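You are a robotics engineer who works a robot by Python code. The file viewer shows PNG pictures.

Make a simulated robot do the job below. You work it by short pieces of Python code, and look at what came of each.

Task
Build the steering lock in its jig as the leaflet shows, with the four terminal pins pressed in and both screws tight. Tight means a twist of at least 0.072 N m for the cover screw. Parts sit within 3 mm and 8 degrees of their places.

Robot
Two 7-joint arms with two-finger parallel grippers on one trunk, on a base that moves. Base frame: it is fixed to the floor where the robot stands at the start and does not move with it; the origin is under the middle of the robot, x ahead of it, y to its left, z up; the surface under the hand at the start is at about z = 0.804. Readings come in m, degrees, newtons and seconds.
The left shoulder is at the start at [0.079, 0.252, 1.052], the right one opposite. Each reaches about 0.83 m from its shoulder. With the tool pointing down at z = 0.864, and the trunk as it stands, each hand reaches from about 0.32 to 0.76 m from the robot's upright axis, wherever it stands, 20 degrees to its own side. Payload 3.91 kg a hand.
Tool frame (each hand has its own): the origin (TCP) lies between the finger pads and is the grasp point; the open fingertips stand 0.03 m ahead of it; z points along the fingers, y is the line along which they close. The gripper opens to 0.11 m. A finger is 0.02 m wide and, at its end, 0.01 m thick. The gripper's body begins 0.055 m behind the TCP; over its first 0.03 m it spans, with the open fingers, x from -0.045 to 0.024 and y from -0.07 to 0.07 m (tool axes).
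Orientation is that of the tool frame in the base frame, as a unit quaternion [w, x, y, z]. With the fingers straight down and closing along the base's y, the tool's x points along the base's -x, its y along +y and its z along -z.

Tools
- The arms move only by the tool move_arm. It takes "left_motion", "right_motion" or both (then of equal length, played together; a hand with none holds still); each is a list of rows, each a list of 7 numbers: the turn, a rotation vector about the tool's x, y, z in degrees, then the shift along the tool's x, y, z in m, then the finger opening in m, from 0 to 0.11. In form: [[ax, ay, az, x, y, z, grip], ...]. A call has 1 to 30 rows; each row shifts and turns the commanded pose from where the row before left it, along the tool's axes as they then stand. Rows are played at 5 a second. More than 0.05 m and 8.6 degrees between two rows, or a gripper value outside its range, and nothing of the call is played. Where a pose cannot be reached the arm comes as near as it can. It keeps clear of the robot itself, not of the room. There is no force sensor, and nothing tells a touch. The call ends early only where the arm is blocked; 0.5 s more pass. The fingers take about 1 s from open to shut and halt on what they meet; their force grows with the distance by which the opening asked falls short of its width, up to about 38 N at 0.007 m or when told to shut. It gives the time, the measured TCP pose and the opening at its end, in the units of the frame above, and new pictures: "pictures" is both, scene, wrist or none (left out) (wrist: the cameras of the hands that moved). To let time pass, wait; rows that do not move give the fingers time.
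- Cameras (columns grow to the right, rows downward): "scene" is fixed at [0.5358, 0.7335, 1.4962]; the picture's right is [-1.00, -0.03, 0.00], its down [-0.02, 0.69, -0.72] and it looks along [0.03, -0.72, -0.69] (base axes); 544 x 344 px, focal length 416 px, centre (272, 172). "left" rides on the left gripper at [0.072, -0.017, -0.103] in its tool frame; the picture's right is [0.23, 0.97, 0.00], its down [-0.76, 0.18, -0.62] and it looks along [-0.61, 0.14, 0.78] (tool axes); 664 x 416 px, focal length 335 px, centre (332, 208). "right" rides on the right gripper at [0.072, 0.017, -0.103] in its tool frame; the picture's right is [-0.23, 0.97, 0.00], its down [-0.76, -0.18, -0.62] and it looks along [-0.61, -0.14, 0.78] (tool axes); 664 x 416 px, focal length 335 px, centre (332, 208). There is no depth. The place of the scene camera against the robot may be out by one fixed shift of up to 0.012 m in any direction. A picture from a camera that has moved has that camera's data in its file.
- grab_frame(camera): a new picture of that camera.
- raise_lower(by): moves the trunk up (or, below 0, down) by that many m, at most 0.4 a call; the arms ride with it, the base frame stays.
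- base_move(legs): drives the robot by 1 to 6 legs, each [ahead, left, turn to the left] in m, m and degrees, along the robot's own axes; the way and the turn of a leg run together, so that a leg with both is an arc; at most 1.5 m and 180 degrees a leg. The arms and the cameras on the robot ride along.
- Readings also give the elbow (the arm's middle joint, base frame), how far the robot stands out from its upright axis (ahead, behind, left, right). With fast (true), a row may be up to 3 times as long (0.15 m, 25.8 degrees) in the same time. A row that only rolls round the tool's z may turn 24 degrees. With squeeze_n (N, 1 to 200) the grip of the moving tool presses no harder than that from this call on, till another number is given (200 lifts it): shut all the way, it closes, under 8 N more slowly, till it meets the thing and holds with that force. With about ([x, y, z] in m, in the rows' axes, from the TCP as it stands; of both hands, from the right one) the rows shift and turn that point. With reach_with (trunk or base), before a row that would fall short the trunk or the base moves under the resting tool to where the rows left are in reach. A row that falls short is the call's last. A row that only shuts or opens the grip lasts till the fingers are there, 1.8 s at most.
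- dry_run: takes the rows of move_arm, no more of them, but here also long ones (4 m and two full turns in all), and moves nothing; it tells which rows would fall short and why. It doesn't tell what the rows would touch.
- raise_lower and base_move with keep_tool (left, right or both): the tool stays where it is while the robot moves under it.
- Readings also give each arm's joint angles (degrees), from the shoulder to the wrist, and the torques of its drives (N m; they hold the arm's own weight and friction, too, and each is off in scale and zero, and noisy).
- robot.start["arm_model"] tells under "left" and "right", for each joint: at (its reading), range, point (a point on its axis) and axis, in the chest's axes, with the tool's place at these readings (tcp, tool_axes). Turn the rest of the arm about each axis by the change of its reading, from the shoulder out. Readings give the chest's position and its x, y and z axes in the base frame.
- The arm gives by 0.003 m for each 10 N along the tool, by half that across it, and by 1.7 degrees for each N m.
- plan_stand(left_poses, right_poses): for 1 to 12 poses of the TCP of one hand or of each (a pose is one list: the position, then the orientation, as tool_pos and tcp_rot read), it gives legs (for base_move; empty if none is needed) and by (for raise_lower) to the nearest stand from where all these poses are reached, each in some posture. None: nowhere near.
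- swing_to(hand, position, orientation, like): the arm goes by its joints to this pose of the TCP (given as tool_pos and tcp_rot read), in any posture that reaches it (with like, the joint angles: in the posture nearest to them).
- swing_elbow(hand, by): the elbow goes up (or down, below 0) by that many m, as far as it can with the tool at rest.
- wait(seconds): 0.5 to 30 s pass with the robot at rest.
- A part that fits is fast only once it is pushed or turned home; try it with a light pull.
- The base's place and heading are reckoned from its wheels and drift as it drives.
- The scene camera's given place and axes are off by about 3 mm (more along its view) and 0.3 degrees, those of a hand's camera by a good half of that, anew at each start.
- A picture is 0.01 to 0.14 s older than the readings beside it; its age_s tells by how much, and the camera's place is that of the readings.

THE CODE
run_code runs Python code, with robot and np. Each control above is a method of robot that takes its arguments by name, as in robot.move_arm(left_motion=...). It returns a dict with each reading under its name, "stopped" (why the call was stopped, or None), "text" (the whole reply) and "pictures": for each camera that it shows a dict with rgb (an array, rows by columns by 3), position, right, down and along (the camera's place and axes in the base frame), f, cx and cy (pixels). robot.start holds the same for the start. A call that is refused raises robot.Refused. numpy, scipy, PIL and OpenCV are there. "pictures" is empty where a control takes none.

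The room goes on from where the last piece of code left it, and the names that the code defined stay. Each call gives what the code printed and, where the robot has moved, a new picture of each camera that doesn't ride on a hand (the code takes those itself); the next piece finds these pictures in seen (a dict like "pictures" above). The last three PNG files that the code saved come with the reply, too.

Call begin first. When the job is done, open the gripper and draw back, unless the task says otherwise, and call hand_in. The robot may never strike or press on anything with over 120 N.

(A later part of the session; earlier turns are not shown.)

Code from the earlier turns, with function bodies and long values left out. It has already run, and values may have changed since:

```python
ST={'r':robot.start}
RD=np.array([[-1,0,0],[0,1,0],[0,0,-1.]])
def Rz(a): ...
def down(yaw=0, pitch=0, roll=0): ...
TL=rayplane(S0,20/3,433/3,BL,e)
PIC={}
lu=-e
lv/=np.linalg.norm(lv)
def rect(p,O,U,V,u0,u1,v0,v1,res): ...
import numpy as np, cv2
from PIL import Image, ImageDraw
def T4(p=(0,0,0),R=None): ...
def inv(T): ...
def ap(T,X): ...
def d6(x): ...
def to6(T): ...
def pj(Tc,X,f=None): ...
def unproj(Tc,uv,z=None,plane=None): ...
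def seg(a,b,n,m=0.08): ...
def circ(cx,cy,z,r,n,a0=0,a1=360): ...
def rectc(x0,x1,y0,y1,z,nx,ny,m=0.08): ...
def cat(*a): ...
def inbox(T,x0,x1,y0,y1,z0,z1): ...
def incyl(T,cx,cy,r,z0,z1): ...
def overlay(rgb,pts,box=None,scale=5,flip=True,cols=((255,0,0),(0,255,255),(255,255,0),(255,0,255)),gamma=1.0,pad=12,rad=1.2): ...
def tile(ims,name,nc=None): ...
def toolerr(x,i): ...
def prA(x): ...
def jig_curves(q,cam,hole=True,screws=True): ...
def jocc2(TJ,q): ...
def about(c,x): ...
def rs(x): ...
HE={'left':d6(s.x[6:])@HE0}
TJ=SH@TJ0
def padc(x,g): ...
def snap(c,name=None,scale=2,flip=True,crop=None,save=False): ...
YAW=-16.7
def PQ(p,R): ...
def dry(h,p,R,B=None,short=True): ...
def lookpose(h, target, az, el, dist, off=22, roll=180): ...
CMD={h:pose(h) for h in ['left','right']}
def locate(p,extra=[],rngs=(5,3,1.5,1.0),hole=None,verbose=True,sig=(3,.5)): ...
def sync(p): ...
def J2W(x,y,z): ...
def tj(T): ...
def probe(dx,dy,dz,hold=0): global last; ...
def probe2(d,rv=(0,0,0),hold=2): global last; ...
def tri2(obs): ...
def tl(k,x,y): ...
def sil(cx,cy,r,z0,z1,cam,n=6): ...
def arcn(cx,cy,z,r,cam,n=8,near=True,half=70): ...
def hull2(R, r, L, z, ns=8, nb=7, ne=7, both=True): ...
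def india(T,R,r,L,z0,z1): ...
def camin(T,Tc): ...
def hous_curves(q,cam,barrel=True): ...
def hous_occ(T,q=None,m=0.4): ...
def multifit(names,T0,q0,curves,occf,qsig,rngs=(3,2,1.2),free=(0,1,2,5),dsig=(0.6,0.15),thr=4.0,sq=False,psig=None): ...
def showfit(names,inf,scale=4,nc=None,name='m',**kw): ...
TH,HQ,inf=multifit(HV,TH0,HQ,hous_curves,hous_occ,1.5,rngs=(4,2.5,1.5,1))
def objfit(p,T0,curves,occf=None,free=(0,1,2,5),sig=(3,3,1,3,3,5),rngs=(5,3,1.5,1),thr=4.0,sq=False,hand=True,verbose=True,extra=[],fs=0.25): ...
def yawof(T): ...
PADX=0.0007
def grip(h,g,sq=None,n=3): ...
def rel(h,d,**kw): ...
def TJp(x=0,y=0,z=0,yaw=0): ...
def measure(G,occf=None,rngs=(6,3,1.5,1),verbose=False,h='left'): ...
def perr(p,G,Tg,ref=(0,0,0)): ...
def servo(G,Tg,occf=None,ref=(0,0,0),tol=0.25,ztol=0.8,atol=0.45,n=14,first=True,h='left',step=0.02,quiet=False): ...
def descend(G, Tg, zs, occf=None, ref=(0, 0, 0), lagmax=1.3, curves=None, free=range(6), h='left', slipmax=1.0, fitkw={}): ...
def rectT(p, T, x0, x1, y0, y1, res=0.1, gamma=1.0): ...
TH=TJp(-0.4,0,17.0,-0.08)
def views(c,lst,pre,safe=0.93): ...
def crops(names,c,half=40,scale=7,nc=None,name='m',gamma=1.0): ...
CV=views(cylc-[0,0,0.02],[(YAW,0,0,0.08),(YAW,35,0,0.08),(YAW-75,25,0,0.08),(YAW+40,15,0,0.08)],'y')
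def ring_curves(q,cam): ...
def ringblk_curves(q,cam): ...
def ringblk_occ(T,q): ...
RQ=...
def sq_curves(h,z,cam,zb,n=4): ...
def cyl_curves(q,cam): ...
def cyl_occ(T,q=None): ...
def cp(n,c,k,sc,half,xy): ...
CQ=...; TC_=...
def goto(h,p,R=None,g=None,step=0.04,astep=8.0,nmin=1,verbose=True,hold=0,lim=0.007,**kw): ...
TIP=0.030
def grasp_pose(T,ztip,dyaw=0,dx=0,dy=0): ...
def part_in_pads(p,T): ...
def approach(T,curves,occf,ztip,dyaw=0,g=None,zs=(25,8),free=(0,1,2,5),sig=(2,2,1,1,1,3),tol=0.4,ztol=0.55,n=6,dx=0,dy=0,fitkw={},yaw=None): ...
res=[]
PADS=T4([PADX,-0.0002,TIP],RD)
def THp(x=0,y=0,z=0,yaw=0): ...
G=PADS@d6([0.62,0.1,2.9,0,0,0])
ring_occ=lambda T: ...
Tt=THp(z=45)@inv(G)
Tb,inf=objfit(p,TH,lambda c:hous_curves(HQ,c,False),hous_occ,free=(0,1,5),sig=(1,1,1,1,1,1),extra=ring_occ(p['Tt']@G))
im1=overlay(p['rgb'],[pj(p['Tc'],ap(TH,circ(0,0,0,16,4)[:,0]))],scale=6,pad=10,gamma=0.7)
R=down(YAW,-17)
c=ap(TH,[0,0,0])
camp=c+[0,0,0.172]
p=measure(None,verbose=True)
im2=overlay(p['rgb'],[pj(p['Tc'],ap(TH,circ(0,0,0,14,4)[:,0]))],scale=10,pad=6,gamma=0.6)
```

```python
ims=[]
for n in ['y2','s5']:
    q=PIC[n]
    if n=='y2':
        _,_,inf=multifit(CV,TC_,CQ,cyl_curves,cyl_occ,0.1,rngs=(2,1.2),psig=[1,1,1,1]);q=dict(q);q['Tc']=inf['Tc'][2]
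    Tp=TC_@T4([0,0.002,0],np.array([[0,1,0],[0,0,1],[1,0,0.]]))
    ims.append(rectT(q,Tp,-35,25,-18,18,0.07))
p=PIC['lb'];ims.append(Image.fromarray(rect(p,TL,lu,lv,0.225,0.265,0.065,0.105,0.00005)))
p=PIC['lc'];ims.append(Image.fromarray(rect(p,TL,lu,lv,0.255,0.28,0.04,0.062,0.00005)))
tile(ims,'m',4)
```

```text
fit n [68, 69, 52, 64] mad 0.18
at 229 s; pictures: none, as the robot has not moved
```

View /workdir/runs/start0/m.png

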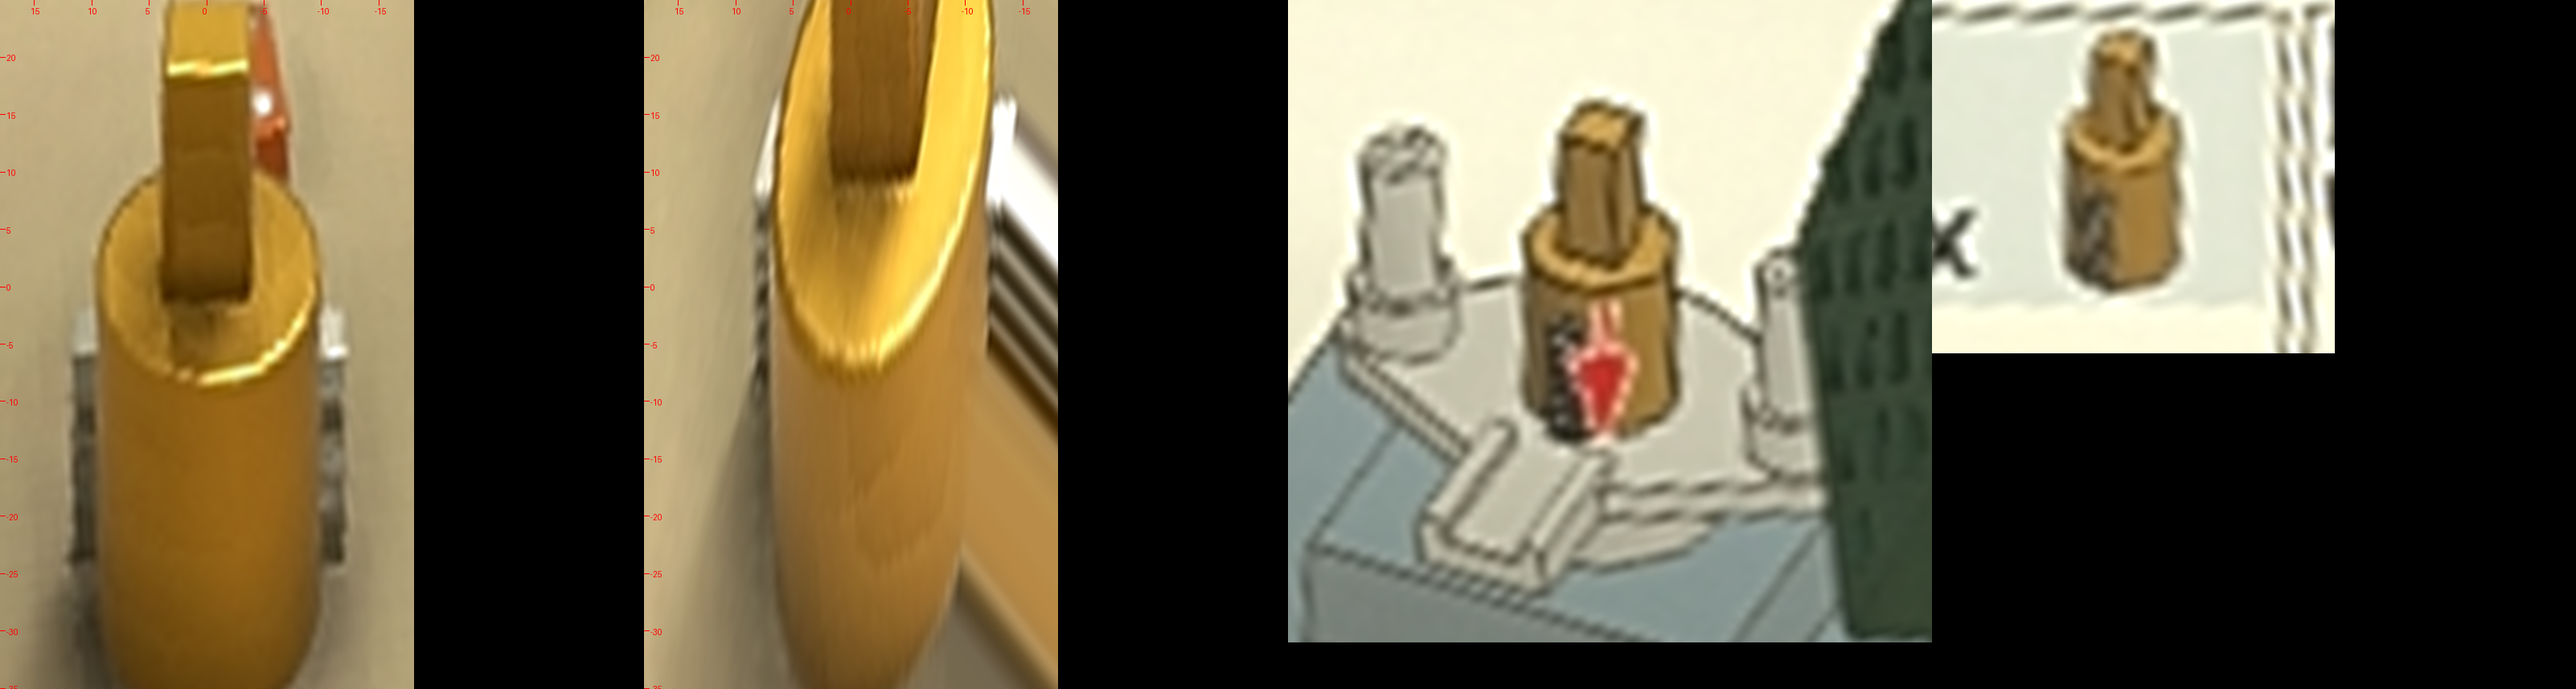

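```python
goto('left',[0.54,0.29,0.94],down(YAW),verbose=False)
goto('left',[0.567,-0.017,0.93],down(yawof(TC_)),g=0.022,verbose=False)
cylc_=lambda c:cyl_curves(CQ,c)
TC_,p,inf=approach(TC_,cylc_,cyl_occ,5,zs=(25,10),sig=(2,2,1,1,1,1),tol=0.35)
im1=overlay(p['rgb'],[inf['uv']],scale=6,pad=30)
z_before=part_in_pads(p,TC_)
grip('left',0.0,sq=20)
p=snap('left','a');T,inf=objfit(p,TC_,cylc_,cyl_occ,free=(0,1,3,4),sig=(2,2,1.5,1,1,1));print(part_in_pads(p,T));G=inv(p['Tt'])@T
rel('left',(0,0,6),hold=1,nmin=2,verbose=False);rel('left',(0,0,60),hold=1,step=0.02)
p=snap('left','a');T,inf=objfit(p,p['Tt']@G,cylc_,cyl_occ,free=(0,1,2,3,4),sig=(2,2,.5,.5,.5,1));print(part_in_pads(p,T));G=inv(p['Tt'])@T
tile([im1,overlay(p['rgb'],[inf['uv']],scale=6,pad=30)],'m')
```

```text
objfit [-0.08  0.08  1.75 -0.6 ] sd [0.23 0.07 0.47 0.75] n [67] mad 0.40
objfit [-0.4   0.02  0.59 -0.68] sd [0.19 0.06 0.4  0.82] n [62] mad 0.38
 at part: tool err [0.11 0.04 0.58] in pads [ 0.11 -0.03 -4.42  0.    0.   -0.4 ] sd [0.19 0.06 0.37 0.71] mad 0.29
 at part: tool err [ 0.06  0.08 -0.2 ] in pads [ 0.06 -0.08 -5.2   0.    0.   -0.46] sd [0.17 0.05 0.34 0.76] mad 0.32
grip 0.0072 None
objfit [ 0.2   0.43 -0.59  0.51] sd [0.06 0.2  0.51 0.15] n [22] mad 0.13
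[ 0.2692  0.3467 -5.1957 -0.5887  0.512  -0.4649]
left at [ 0.5696 -0.0171  0.9334] err mm [ 1.8 -0.1 -1.9] rot err [ 0.45  0.24 -0.08] grip 0.0072 t 239.4
objfit [-0.17 -0.07 -0.36  0.31 -0.75] sd [0.21 0.16 0.42 0.34 0.19] n [25] mad 0.15
[ 0.0957  0.2746 -5.5583 -0.2801 -0.2442 -0.4624]
at 239 s; pictures: scene, m.png
```

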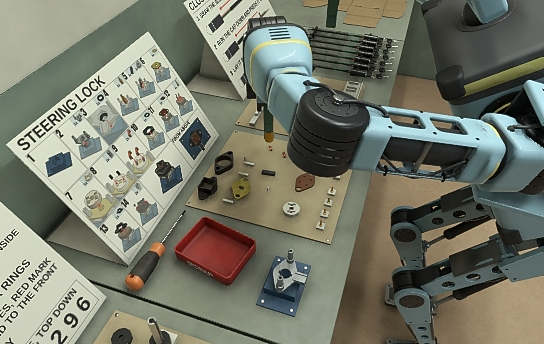

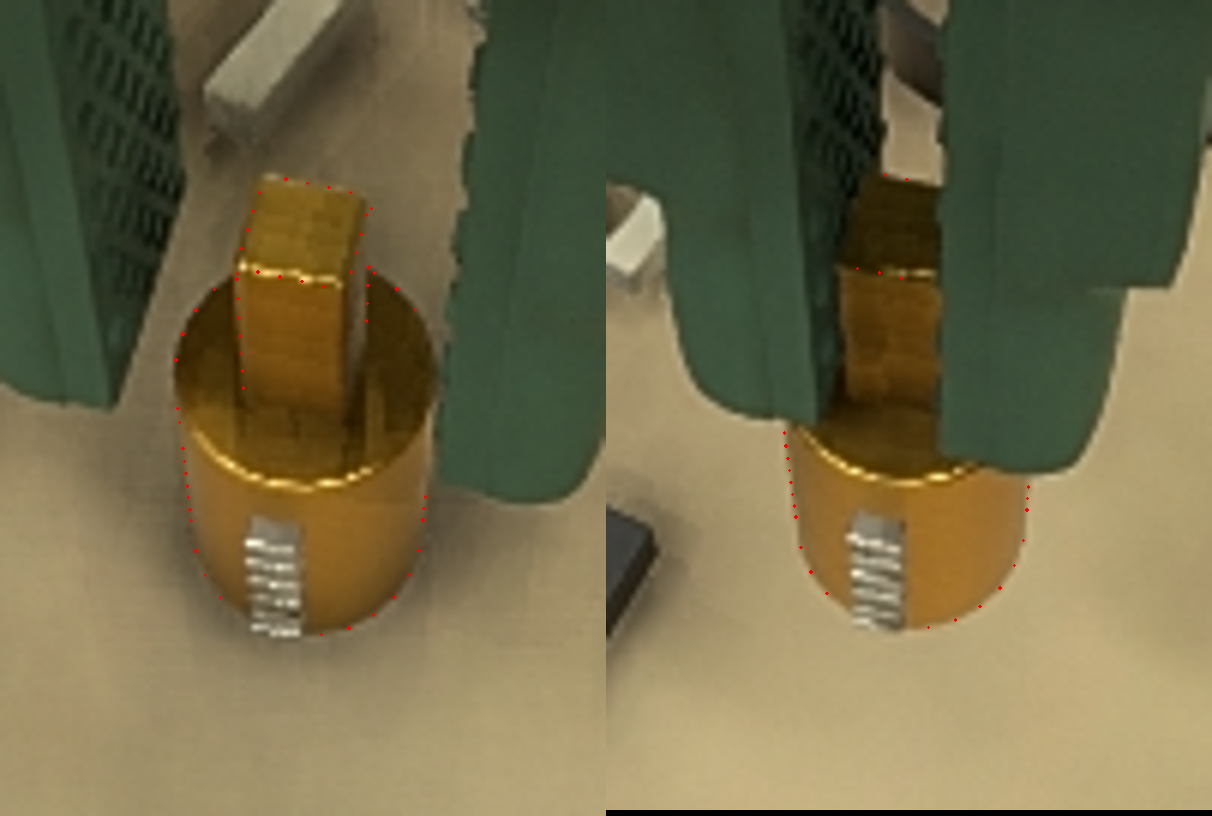

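```python
G=PADS@d6([0.15,0.22,-5.4,-0.15,-0.15,0])
cyl_o=lambda T:[incyl(T,0,0,13,-29,1)]
def carry(G,Tg,z=0.95,via=None):
    P,R=CMD['left']
    if P[2]<z-0.002: goto('left',[P[0],P[1],z],verbose=False,step=0.025)
    Tt=Tg@inv(G);goto('left',[Tt[0,3],Tt[1,3],z],Tt[:3,:3],verbose=False,step=0.03)
def refit_housing(p,extra=[],free=(0,1,5)):
    global TH
    Tb,inf=objfit(p,TH,lambda c:hous_curves(HQ,c,False),hous_occ,free=free,sig=(.5,.5,.3,.3,.3,.5),extra=extra+HOCC,rngs=(2,1.2))
    TH=Tb;print('housing in jig',np.round(to6(inv(TJ)@TH),2));return inf
HOCC=[]
carry(G,THp(z=60))
p,e=servo(G,THp(z=45),cyl_o,ref=(0,0,-28),tol=0.8,quiet=True)
refit_housing(p,cyl_o(p['Tt']@G))
p,e=servo(G,THp(z=30.5),cyl_o,ref=(0,0,-28),tol=0.22,n=25,quiet=True)
im1=overlay(p['rgb'],[pj(p['Tc'],ap(TH,circ(0,0,0,10.35,40)[:,0]))],scale=7,pad=30)
p,e=descend(G,THp(),np.arange(28.5,-3,-2.0),cyl_o,ref=(0,0,-28))
tile([im1,overlay(p['rgb'],[pj(p['Tc'],ap(TH,circ(0,0,0,10.35,40)[:,0]))],scale=7,pad=30)],'m')
```

```text
servo 1 [0.68 0.16 0.51 0.06 0.29 0.01] n 134 mad 0.15
objfit [ 0.03 -0.12 -0.48] sd [0.02 0.02 0.04] n [163] mad 0.17
housing in jig [-0.37 -0.12 17.    0.    0.   -0.56]
 servo 18 [-0.12 -0.42 -0.57  0.33 -0.21  0.05] n 130 mad 0.15
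 z cmd 28.5 is [-0.09 -0.36 29.68  0.21 -0.18 -0.  ] lag 1.18  tq [11.35, -0.58, 8.35, 0.93]
 z cmd 26.5 is [-0.03 -0.25 27.3   0.2  -0.22  0.02] lag 0.80  tq [11.27, -0.16, 8.31, 1.24]
 z cmd 24.5 is [ 0.44 -0.82 26.01  0.35 -0.18  0.08] lag 1.51  tq [10.96, -1.4, 7.74, 1.85]
 -> contact
at 261 s; pictures: scene, m.png
```

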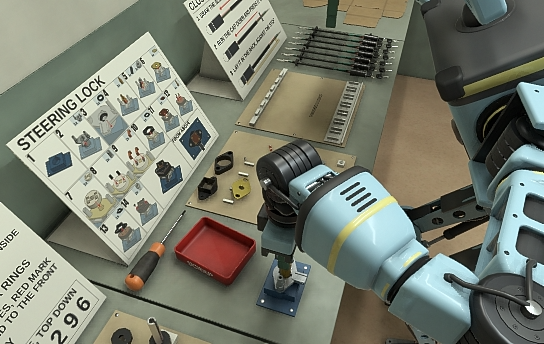

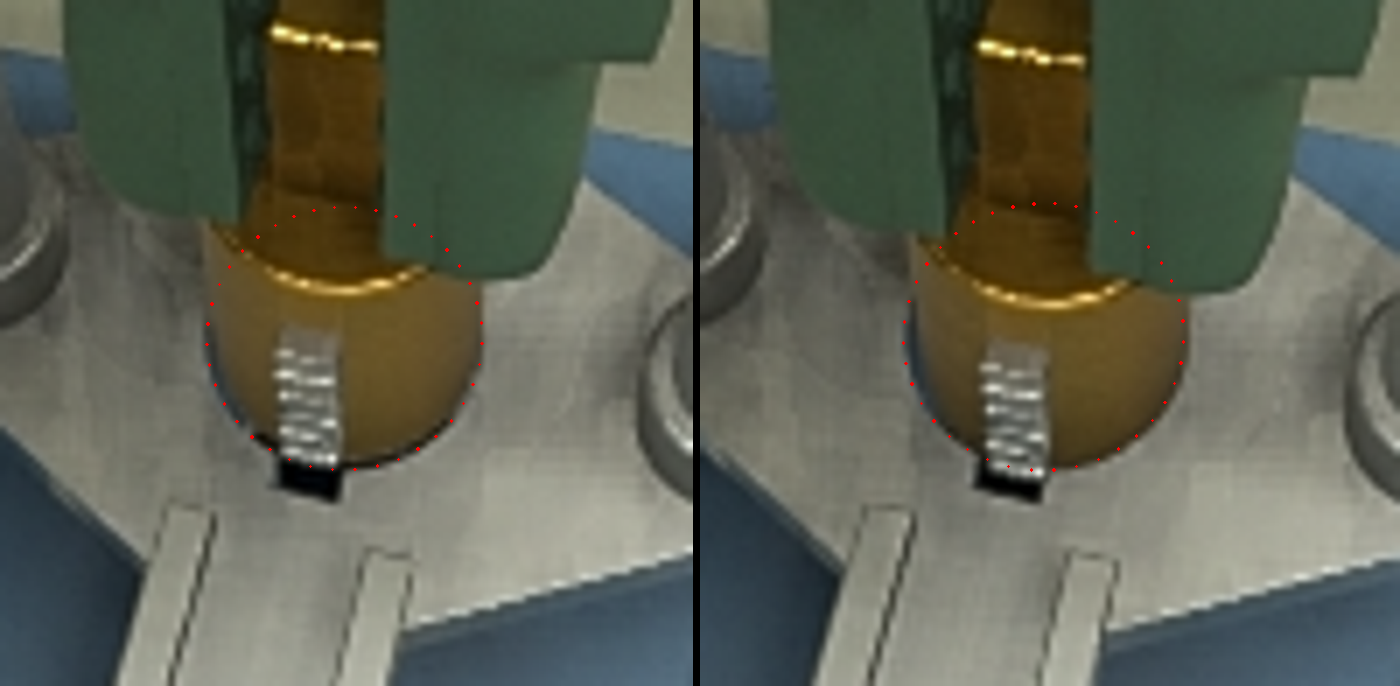

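```python
def descend(G,Tg,zs,occf=None,ref=(0,0,0),lagmax=1.9,curves=None,free=range(6),h='left',slipmax=1.0,fitkw={},corr=0.55,e0=None):
    e=e0
    for z in zs:
        cur=(inv(Tg)@T4(*CMD[h])@G)[2,3]*1e3
        d=np.array([0,0,z-cur])
        if e is not None and corr:
            w=TJ[:3,:3]@np.r_[e[:2],0];w=np.where(np.abs(w)>corr,-0.7*w,0);d[:2]=w[:2]
        rel(h,d,hold=1,verbose=False,step=0.004)
        p=measure(G,occf,h=h);e=perr(p,G,Tg,ref);s=''
        slip=0
        if curves is not None:
            Ta,inf=objfit(p,p['Tt']@G,curves,occf,free=free,sig=(2,2,2,2,2,2),verbose=False,rngs=(3,1.5,1),**fitkw)
            dd=to6(inv(p['Tt']@G)@Ta);s='slip %s mad %.2f'%(np.round(dd,2),inf['mad']);slip=dd[2];p['part']=Ta;p['pinf']=inf
        print(' z cmd %.1f'%z,'is',np.round(e,2),'lag %.2f'%(e[2]-z),s,'tq',ST['r'][h+'_joint torques'][:4])
        if e[2]-z>lagmax or slip>slipmax: print(' -> contact');break
    return p,e
p,e=descend(G,THp(),[25,24,22,20,18,15,12,9,6,3,1,-1,-2.5],cyl_o,ref=(0,0,-28),e0=e,lagmax=2.3)
tile([overlay(p['rgb'],[pj(p['Tc'],ap(TH,circ(0,0,0,10.35,40)[:,0]))],scale=7,pad=30)],'m')
```

```text
z cmd 25.0 is [ 0.49 -0.76 25.8   0.28 -0.17  0.  ] lag 0.80  tq [10.91, -0.79, 7.99, 0.87]
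 z cmd 24.0 is [ 0.16  0.12 25.46  0.25 -0.21  0.01] lag 1.46  tq [11.12, -0.02, 8.03, 1.35]
 z cmd 22.0 is [ 0.2   0.09 22.77  0.19 -0.19  0.01] lag 0.77  tq [11.12, 0.15, 7.82, 1.17]
 z cmd 20.0 is [ 0.2   0.09 20.78  0.26 -0.26  0.03] lag 0.78  tq [11.06, -0.04, 8.26, 0.79]
 z cmd 18.0 is [ 0.26  0.17 18.78  0.21 -0.19  0.  ] lag 0.78  tq [11.33, 0.04, 7.92, 1.2]
 z cmd 15.0 is [ 0.38  0.15 15.8   0.3  -0.17  0.01] lag 0.80  tq [10.93, 0.31, 8.37, 0.93]
 z cmd 12.0 is [ 0.32  0.95 13.32  0.2  -0.25 -0.01] lag 1.32  tq [10.77, 0.35, 7.76, 0.48]
 z cmd 9.0 is [-0.02  0.17  9.82  0.24 -0.22  0.07] lag 0.82  tq [10.65, -0.59, 8.08, 1.66]
 z cmd 6.0 is [-0.13 -0.    6.72  0.34 -0.16  0.04] lag 0.72  tq [11.44, -0.49, 8.28, 0.94]
 z cmd 3.0 is [-0.14  0.07  3.31  0.24 -0.18  0.02] lag 0.31  tq [11.23, -0.14, 7.95, 1.5]
 z cmd 1.0 is [-0.12  0.1   2.09  0.22 -0.21  0.  ] lag 1.09  tq [11.42, 0.64, 7.76, 1.26]
 z cmd -1.0 is [-0.07  0.18  0.06  0.26 -0.2   0.03] lag 1.06  tq [11.46, 0.01, 7.96, 0.95]
 z cmd -2.5 is [ 0.72  0.53 -1.06  0.25 -0.23  0.04] lag 1.44  tq [11.16, -0.37, 8.14, 1.03]
at 268 s; pictures: scene, m.png
```

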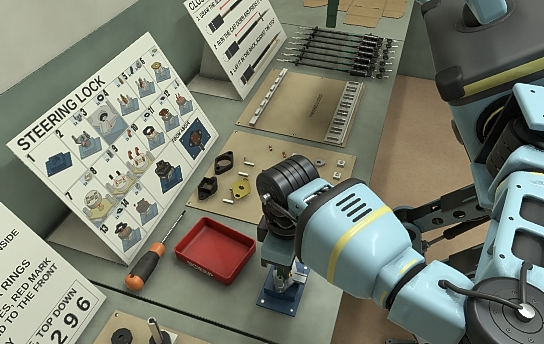

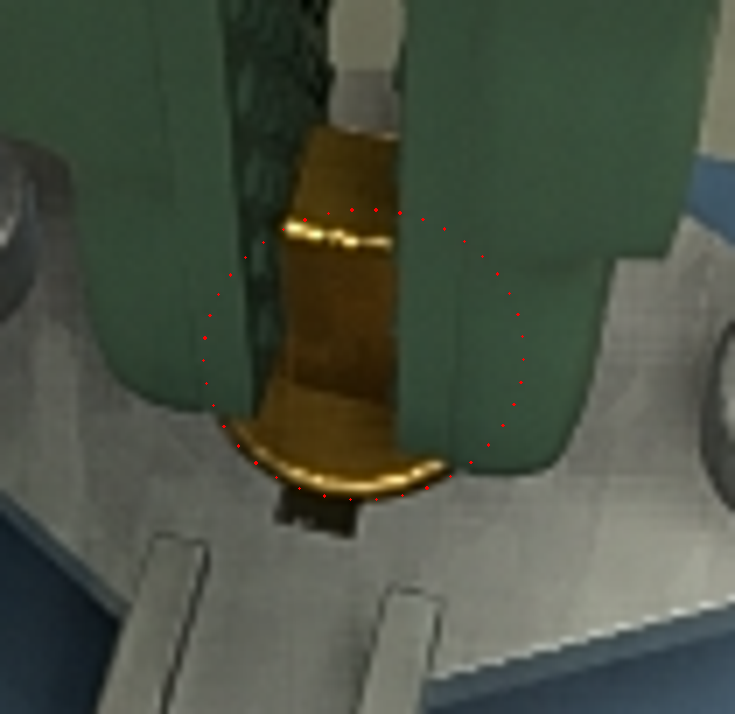

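```python
p,e=descend(G,THp(),[-3.5,-4.5],cyl_o,ref=(0,0,-28),e0=e,lagmax=2.6)
rel('left',(0,0,2),hold=1,verbose=False)
grip('left',0.016)
rel('left',(0,0,40),hold=1,step=0.01,verbose=False)
grip('left',0.07)
HOCC=[incyl(TH,0,0,6,0,21)]
VV=[]
for i,(y,pt) in enumerate([(YAW,0),(YAW+50,20),(YAW-50,20)]):
    R=down(y,pt);goto('left',ap(TH,[0,0,0.01])-R@np.array([0,0,0.075]),R,hold=1,verbose=False)
    p=measure(None,verbose=True);sync(p);refit_housing(p);PIC['v%d'%i]=p;VV.append('v%d'%i)
def shaft_curves(q,cam): return cat(sq_curves(q[0],q[1],cam,1),circ(0,0,0,9.7,16))
Ts,q_,inf=multifit(VV,THp(z=-0.5),np.array([3.9,20.1]),shaft_curves,lambda T,q:hous_occ(TH)+cyl_occ(T)[1:2],0.3,rngs=(2,1.2),psig=[1,1,1,3])
print(q_,to6(inv(TH)@Ts),inf['sd'][:6]);showfit(VV,inf,7,pad=20)
```

```text
z cmd -3.5 is [ 0.63  0.48 -1.04  0.34 -0.36  0.02] lag 2.46  tq [9.92, 0.86, 6.95, 2.35]
 z cmd -4.5 is [-0.07  0.08 -1.02  0.39 -0.51  0.02] lag 3.48  tq [8.76, -0.28, 5.85, 2.19]
 -> contact
grip 0.0164 None
grip 0.0694 None
locate [-0.04 -0.27  2.11 -0.28  0.3  -0.02] n [146] mad 0.12 sd [0.04 0.06 0.11 0.12 0.12 0.04]
objfit [-0.13  0.18 -0.01] sd [0.02 0.02 0.04] n [188] mad 0.16
housing in jig [-0.5   0.06 17.    0.    0.   -0.58]
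locate [ 0.6   0.44 -1.64  0.27  0.02 -0.03] n [101] mad 0.11 sd [0.07 0.07 0.14 0.07 0.12 0.06]
objfit [ 0.14  0.18 -0.01] sd [0.03 0.03 0.05] n [177] mad 0.33
housing in jig [-0.35  0.24 17.    0.    0.   -0.59]
locate [-0.47  0.55  0.04 -0.35 -0.15 -0.09] n [103] mad 0.13 sd [0.05 0.06 0.12 0.09 0.09 0.06]
objfit [-0.14 -0.11  0.03] sd [0.03 0.02 0.05] n [180] mad 0.22
housing in jig [-0.49  0.13 17.    0.    0.   -0.57]
fit n [43, 41, 42] mad 0.26
[ 3.8055 19.6281] [-0.3421  0.0186  0.1492  0.      0.      0.1739] [0.0211 0.1073 0.0805 0.0645 0.1534 0.7699]
at 279 s; pictures: scene, m.png
```

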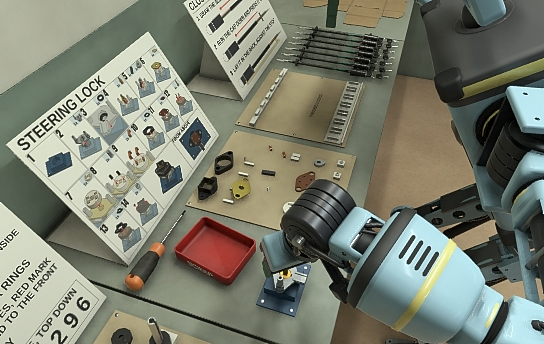

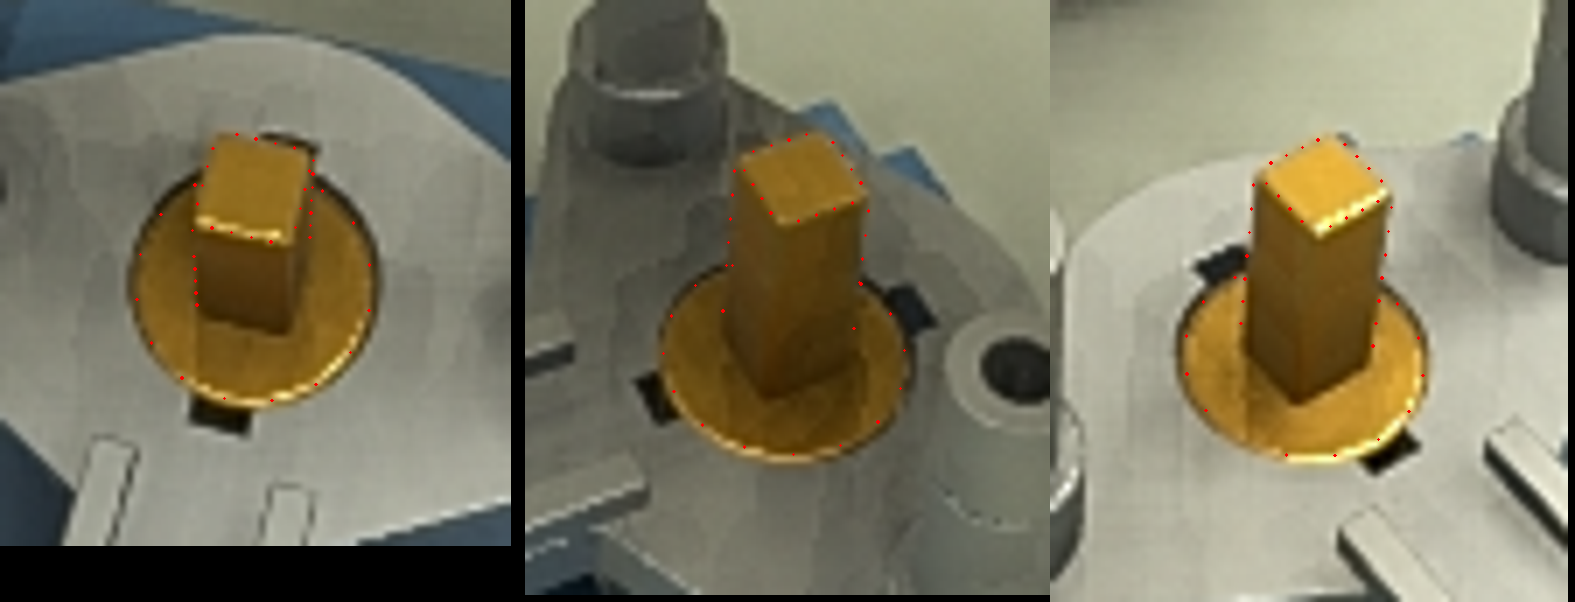

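```python
TS=TH@T4([-0.0003,0,0],Rz(0.17))
def up(z=0.94):
    P,R=CMD['left'];goto('left',[P[0],P[1],max(z,P[2])],verbose=False,step=0.025)
camc=unproj(PIC['s2']['Tc'],[604-765/3,250-303/3],0.810);boltc=unproj(PIC['s3']['Tc'],[604-445/3,250-312/3],0.810);print(camc,boltc)
up();goto('left',[0.5,0.15,0.94],down(YAW),verbose=False)
goto('left',[camc[0],camc[1],0.92],down(YAW),verbose=False)
KV=views(camc,[(YAW,0,0,0.06),(YAW+50,25,0,0.065),(YAW-70,25,0,0.065)],'k')
crops(KV,camc,name='m1',half=45,scale=6)
up(0.90)
BV=views(boltc,[(YAW,0,0,0.06),(YAW+50,25,0,0.065),(YAW-70,25,0,0.065)],'b')
crops(BV,boltc,name='m2',half=45,scale=6)
```

```text
[ 0.4495 -0.0117  0.81  ] [0.5668 0.0274 0.81  ]
at 298 s; pictures: scene, m1.png, m2.png
```

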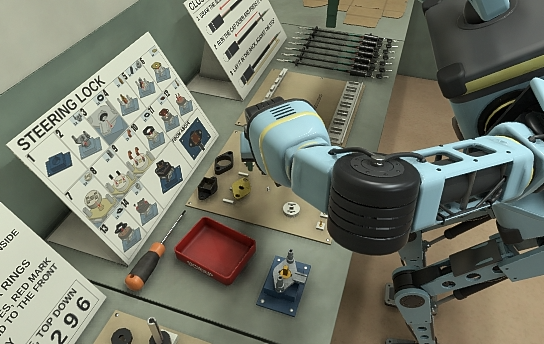

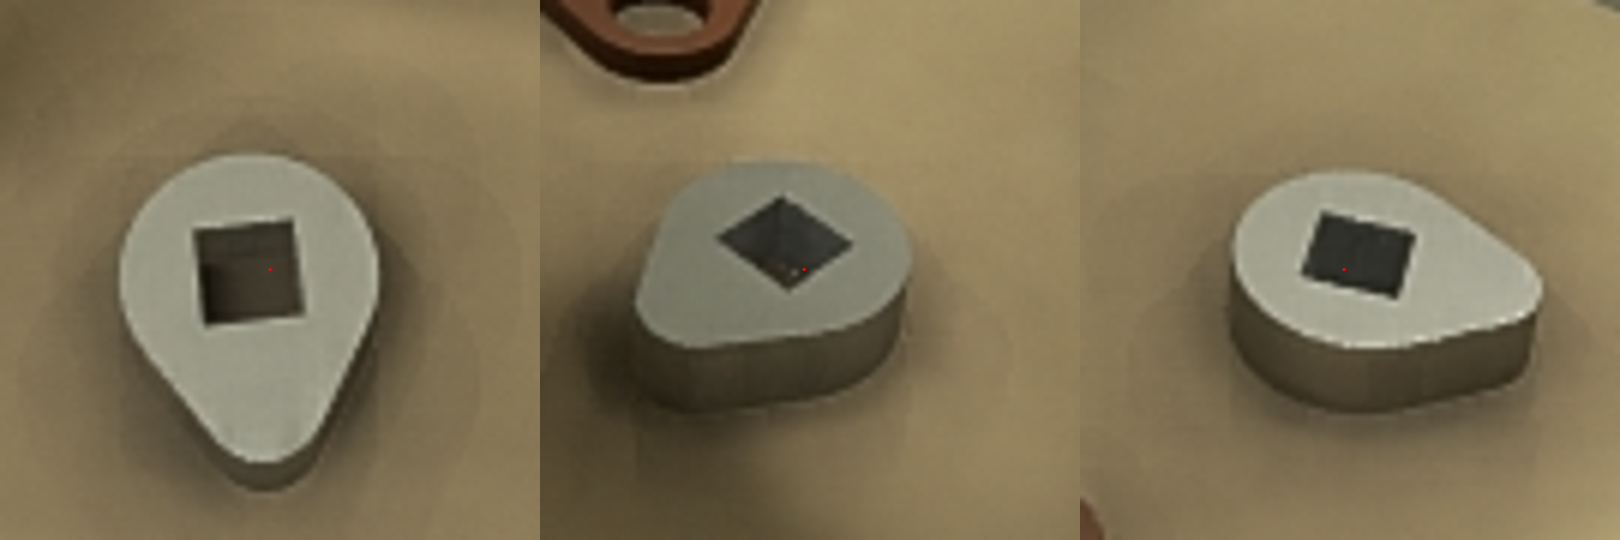

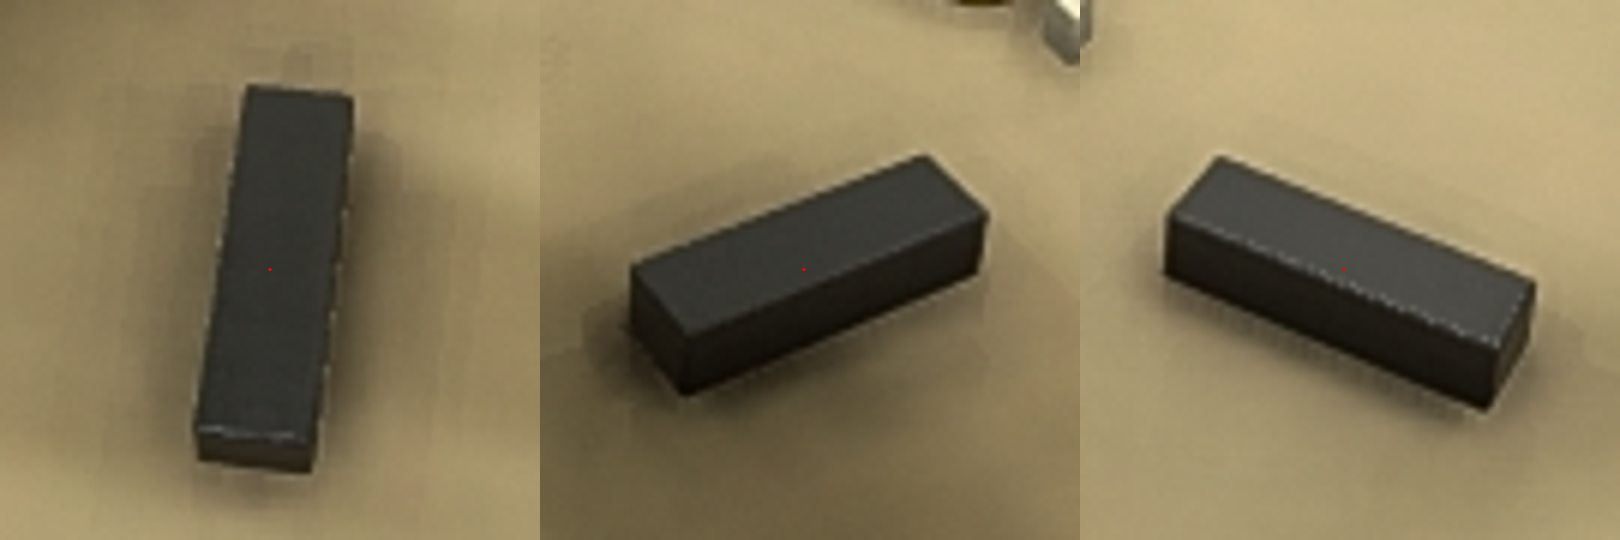

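```python
def cptri(names,c,half,sc,xys):
    return tri2([(PIC[n]['Tc'],pj(PIC[n]['Tc'],c)-(np.array(xy)-[k*2*half*sc+half*sc,half*sc])/sc) for k,(n,xy) in enumerate(zip(names,xys))])
def egg(R,r,L,z):
    al=np.degrees(np.arccos((R-r)/L));ca,sa=np.cos(np.radians(al)),np.sin(np.radians(al))
    return cat(circ(0,0,z,R,24,al+3,360-al-3),circ(L,0,z,r,8,-al+5,al-5),*[seg((R*ca,s*R*sa,z),(L+r*ca,s*r*sa,z),7) for s in(1,-1)])
def inegg(T,R,r,L,z0,z1):
    Ti=inv(T);sa=(R-r)/L;ca=np.sqrt(1-sa*sa)
    def f(X):
        Y=ap(Ti,X)*1e3;y=Y[...,0];x=np.abs(Y[...,1]);k=-sa*x+ca*y
        d=np.where(k<0,np.hypot(x,y)-R,np.where(k>ca*L,np.hypot(x,y-L)-r,x*ca+y*sa-R))
        return (d<0)&(Y[...,2]>z0)&(Y[...,2]<z1)
    return f
def cam_curves(q,cam):
    R,r,L,h,t=q;return cat(egg(R,r,L,0),egg(R,r,L,-t),rectc(-h,h,-h,h,0,6,6,0.15))
def cam_occ(T,q=None):
    R,r,L,h,t=KQ if q is None else q;return [inegg(T,R-0.03,r-0.03,L,-t,-0.2)]
X,_=cptri(KV,camc,45,6,[(249,272),(785,242),(1358,255)]);X2,_=cptri(KV,camc,45,6,[(266,462),(650,335),(1541,290)]);print(X,X2,_)
y0=np.degrees(np.arctan2(*(X2-X)[[1,0]]))
TK,KQ,inf=multifit(KV,T4(X,Rz(y0)),np.array([11,5,12,4.3,6.5]),cam_curves,cam_occ,1.0,rngs=(3,2,1.2),psig=[3,3,3,5]);print(KQ,inf['sd'][:9],to6(TK),yawof(TK));showfit(KV,inf,7,name='m1')
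def box_curves(q,cam):
    a,b,t=q;c=[]
    for ax,s in((0,1),(0,-1),(1,1),(1,-1)):
        z=-t if cam[ax]*s>[15,5][ax] else 0
        c.append(seg((s*a,-b,z),(s*a,b,z),8,0.15) if ax==0 else seg((-a,s*b,z),(a,s*b,z),18,0.06))
    co=np.array([(a,b),(-a,b),(-a,-b),(a,-b)]);d=np.array(cam[:2]);cr=(co[:,0]*d[1]-co[:,1]*d[0])/np.linalg.norm(co-d,axis=1)
    c.append(seg((-a,-b,0),(-a,b,0),6,0.15))
    return cat(*c)
X,_=cptri(BV,boltc,45,6,[(300,92),(956,183),(1194,185)]);X2,_=cptri(BV,boltc,45,6,[(256,433),(660,300),(1515,313)]);print(X,X2,_,np.linalg.norm(X-X2))
y0=np.degrees(np.arctan2(*(X-X2)[[1,0]]))
TB,BQ,inf=multifit(BV,T4((X+X2)/2,Rz(y0)),np.array([16,4.8,6.5]),box_curves,lambda T,q:[],1.0,rngs=(3,2,1.2),psig=[3,3,3,5]);print(BQ,inf['sd'][:7],to6(TB));showfit(BV,inf,7,name='m2')
```

```text
[ 0.4482 -0.0099  0.8131] [ 0.4321 -0.0109  0.8133] [[-1.   0.2]
 [-0.9  1.3]
 [-1.  -1.6]]
fit n [97, 88, 92] mad 0.10
[10.9374  5.0797 10.8112  4.2682  7.3911] [0.0439 0.0975 0.1289 0.0266 0.0593 0.4118 0.3619 0.5757 0.2357] [ 448.0049  -10.2685  813.1008   -0.       -0.     -176.405 ] -176.40496537322196
[0.5824 0.0245 0.8128] [0.5517 0.03   0.813 ] [[ 1.3 -0.2]
 [-0.5 -0.8]
 [-0.2  0.7]] 0.031141922989087027
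fit n [58, 58, 58] mad 0.10
[15.7922  4.8714  6.7898] [0.0643 0.0369 0.0874 0.4196 0.3615 0.5805 0.1652] [566.9383  27.1486 812.9047   0.       0.     -10.2701]
at 298 s; pictures: m1.png, m2.png
```

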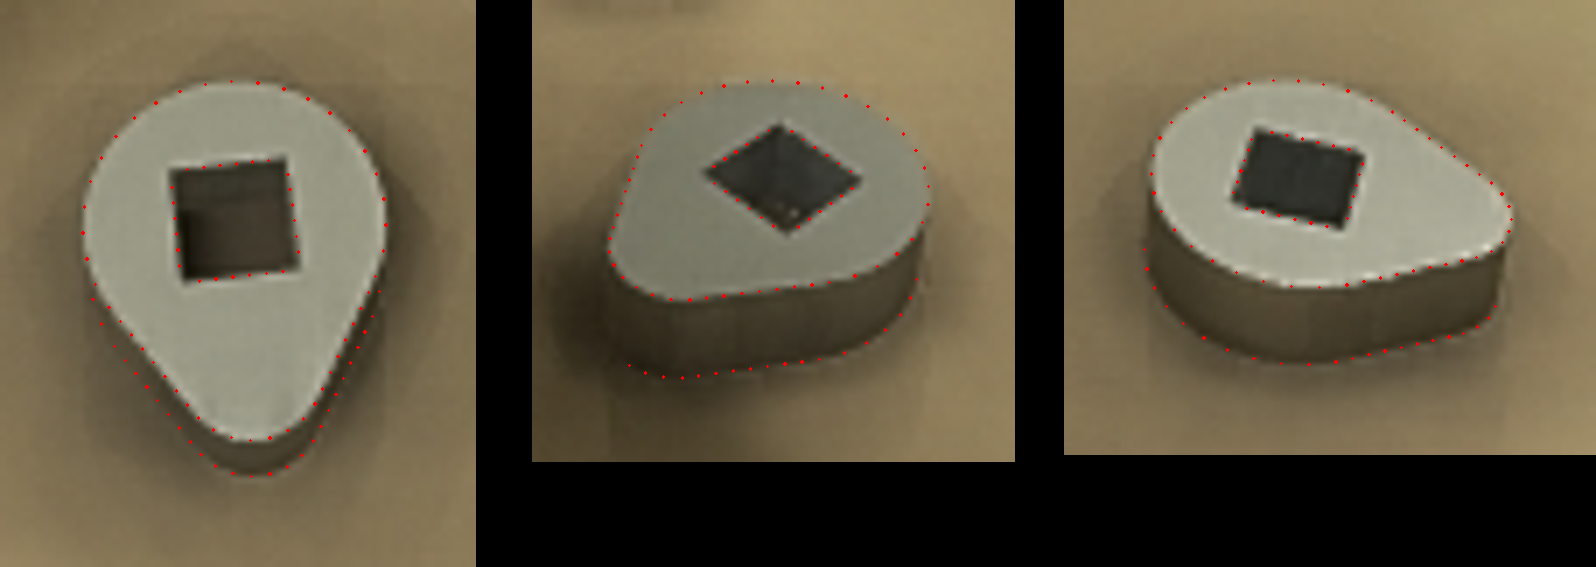

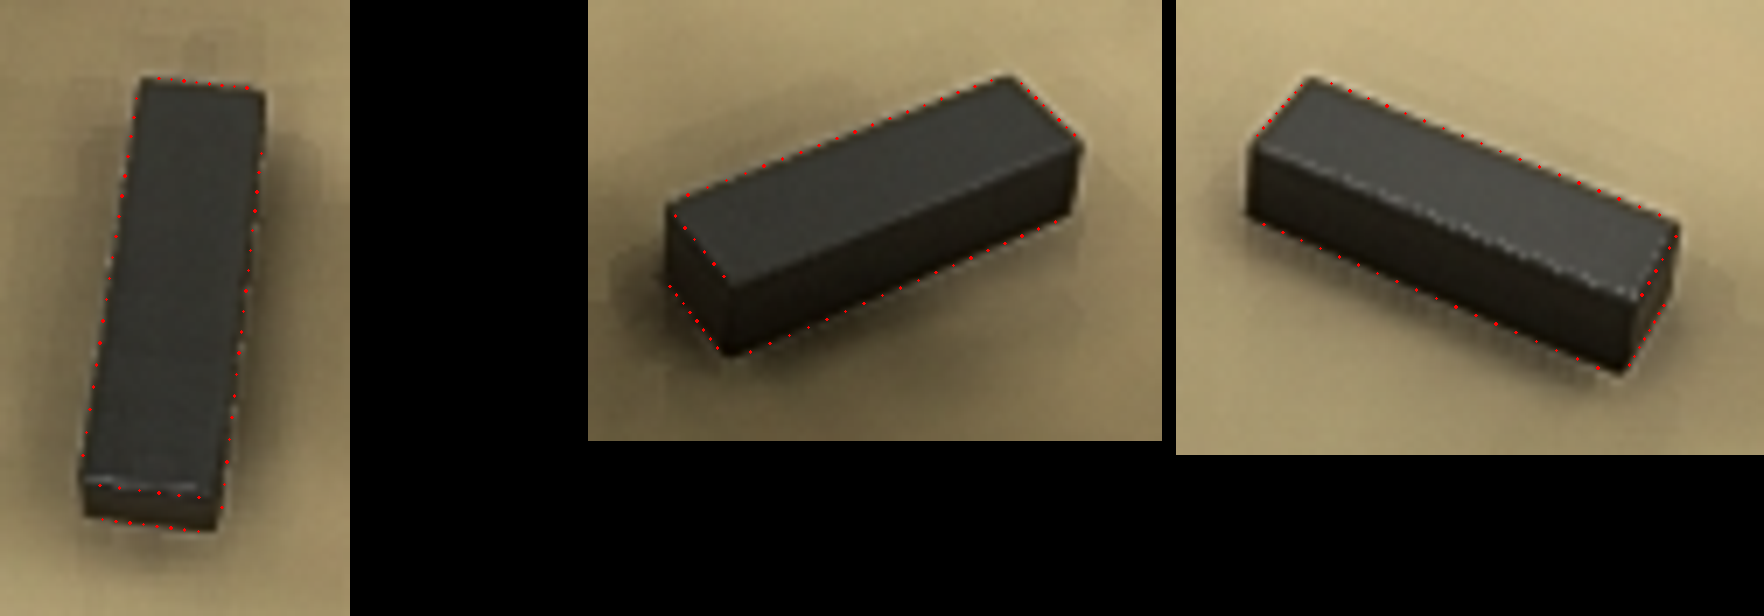

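```python
def pick_finish(T,curves,occf,sq,free=(0,1,2,3,4,5),sig=(2,2,.4,2,2,3),lift=50,scale=7,fitkw={},gamma=1.0):
    p=snap('left','a');T,inf=objfit(p,T,curves,occf,free=(0,1,5),sig=(1,1,1,1,1,1),verbose=False,**fitkw)
    ims=[overlay(p['rgb'],[inf['uv']],scale=scale,pad=25,gamma=gamma)];G=inv(p['Tt'])@T
    grip('left',0.0,sq=sq)
    rel('left',(0,0,5),hold=1,nmin=2,verbose=False);rel('left',(0,0,lift-5),hold=1,step=0.02,verbose=False)
    p=snap('left','a');T,inf=objfit(p,p['Tt']@G,curves,occf,free=free,sig=sig,**fitkw);print('in pads',np.round(part_in_pads(p,T),2),'grip',p['grip'])
    ims.append(overlay(p['rgb'],[inf['uv']],scale=scale,pad=25,gamma=gamma));tile(ims,'m')
    return inv(p['Tt'])@T
up(0.90)
boltc_=lambda c:box_curves(BQ,c)
goto('left',[0.567,0.027,0.89],down(yawof(TB)),g=0.02,verbose=False,hold=3)
TB,p,inf=approach(TB,boltc_,None,-3.3,zs=(20,7),sig=(2,2,1.5,1,1,1))
G=pick_finish(TB,boltc_,None,15)
```

```text
objfit [-0.58 -0.3  -0.41  0.88] sd [0.15 0.05 0.34 0.22] n [58] mad 0.29
objfit [ 0.79  0.19 -0.83  0.72] sd [0.14 0.06 0.3  0.23] n [57] mad 0.30
 at part: tool err [ 1.38 -0.62  0.12] in pads [ 1.38  0.61  3.42  0.    0.   -0.14] sd [0.15 0.06 0.31 0.23] mad 0.35
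 at part: tool err [-0.79  0.93 -0.64] in pads [-0.79 -0.92  2.66  0.    0.   -0.06] sd [0.14 0.06 0.3  0.22] mad 0.30
 at part: tool err [ 0.41 -0.37  0.22] in pads [ 0.41  0.37  3.52  0.    0.   -0.09] sd [0.16 0.06 0.32 0.23] mad 0.35
grip 0.0089 None
objfit [-0.27 -0.09  0.02  1.32  5.7   1.24] sd [0.16 0.22 0.39 0.95 0.69 1.01] n [21] mad 0.20
in pads [0.14 0.28 3.54 1.33 5.69 1.13] grip 0.0089
at 308 s; pictures: scene, m.png
```

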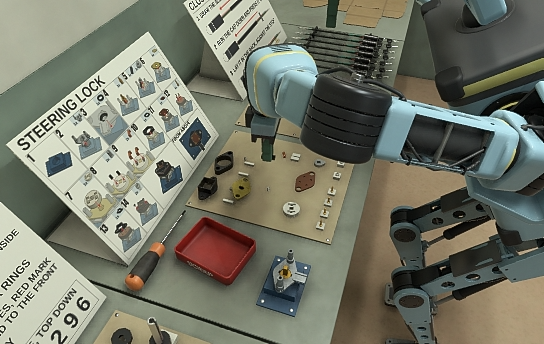

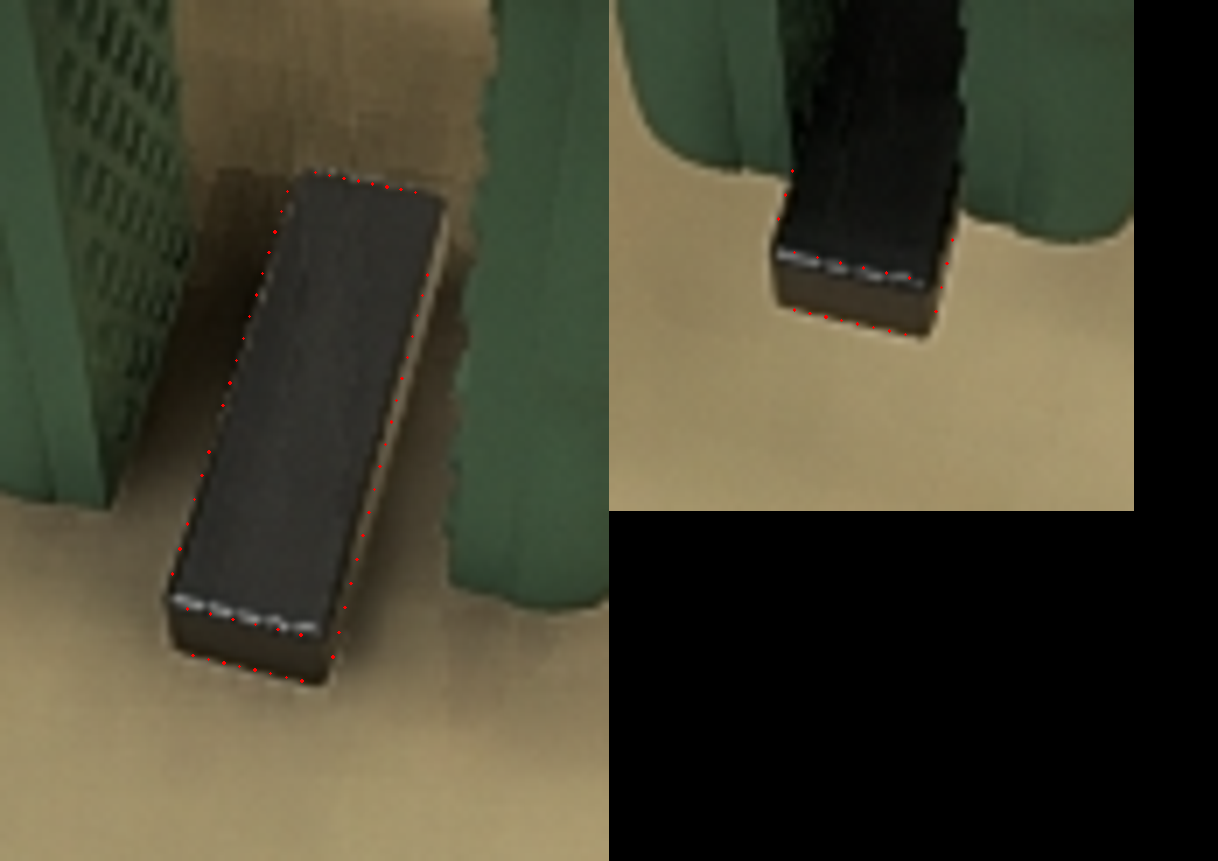

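```python
boltc2=lambda c:box_curves(BQ,c)[:-6]
p=PIC['a'];T,inf=objfit(p,p['Tt']@PADS@d6([0.4,0.2,3.5,0,0,0]),boltc2,None,free=(0,1,4),sig=(2,2,1,1,2,1));print(part_in_pads(p,T))
G=inv(p['Tt'])@T
bolt_o=lambda T:[inbox(T,-17,17,-6,6,-8,1)]
Tg=THp(-28.0,0,7.0)
carry(G,Tg)
p,e=servo(G,Tg@T4([0,0,0.03]),bolt_o,tol=1,quiet=True)
p,e=servo(G,Tg@T4([0,0,0.0055]),bolt_o,tol=0.4,n=20,quiet=True)
im1=overlay(p['rgb'],[pj(p['Tc'],ap(Tg,rectc(-16,16,-5,5,-7,8,4)[:,0]))],scale=7,pad=30)
p,e=descend(G,Tg,[3.5,1.5,0.3,-1],bolt_o,e0=e,lagmax=1.5)
tile([im1,overlay(p['rgb'],[pj(p['Tc'],ap(Tg,rectc(-16,16,-5,5,-7,8,4)[:,0]))],scale=7,pad=30)],'m')
```

```text
objfit [-0.26  0.07 -0.97] sd [0.05 0.06 0.95] n [16] mad 0.10
[ 0.1379  0.2664  3.5     0.     -0.9689  0.    ]
 servo 1 [ 0.73  0.4   0.78  0.11 -0.14  0.15] n 122 mad 0.14
 servo 1 [-0.25 -0.11  0.1   0.11 -0.21  0.17] n 115 mad 0.14
 z cmd 3.5 is [ 0.05 -0.92  3.47  0.1  -0.13  0.18] lag -0.03  tq [10.25, -3.37, 7.19, 1.13]
 z cmd 1.5 is [-0.08 -0.33  1.82  0.08 -0.05  0.14] lag 0.32  tq [9.32, -2.63, 7.81, 1.54]
 z cmd 0.3 is [-0.33 -0.24  0.53  0.02 -0.11  0.11] lag 0.23  tq [10.2, -2.62, 7.89, 1.17]
 z cmd -1.0 is [-0.33 -0.27  0.49  0.03 -0.18  0.11] lag 1.49  tq [8.59, -2.63, 7.58, 0.95]
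at 317 s; pictures: scene, m.png
```

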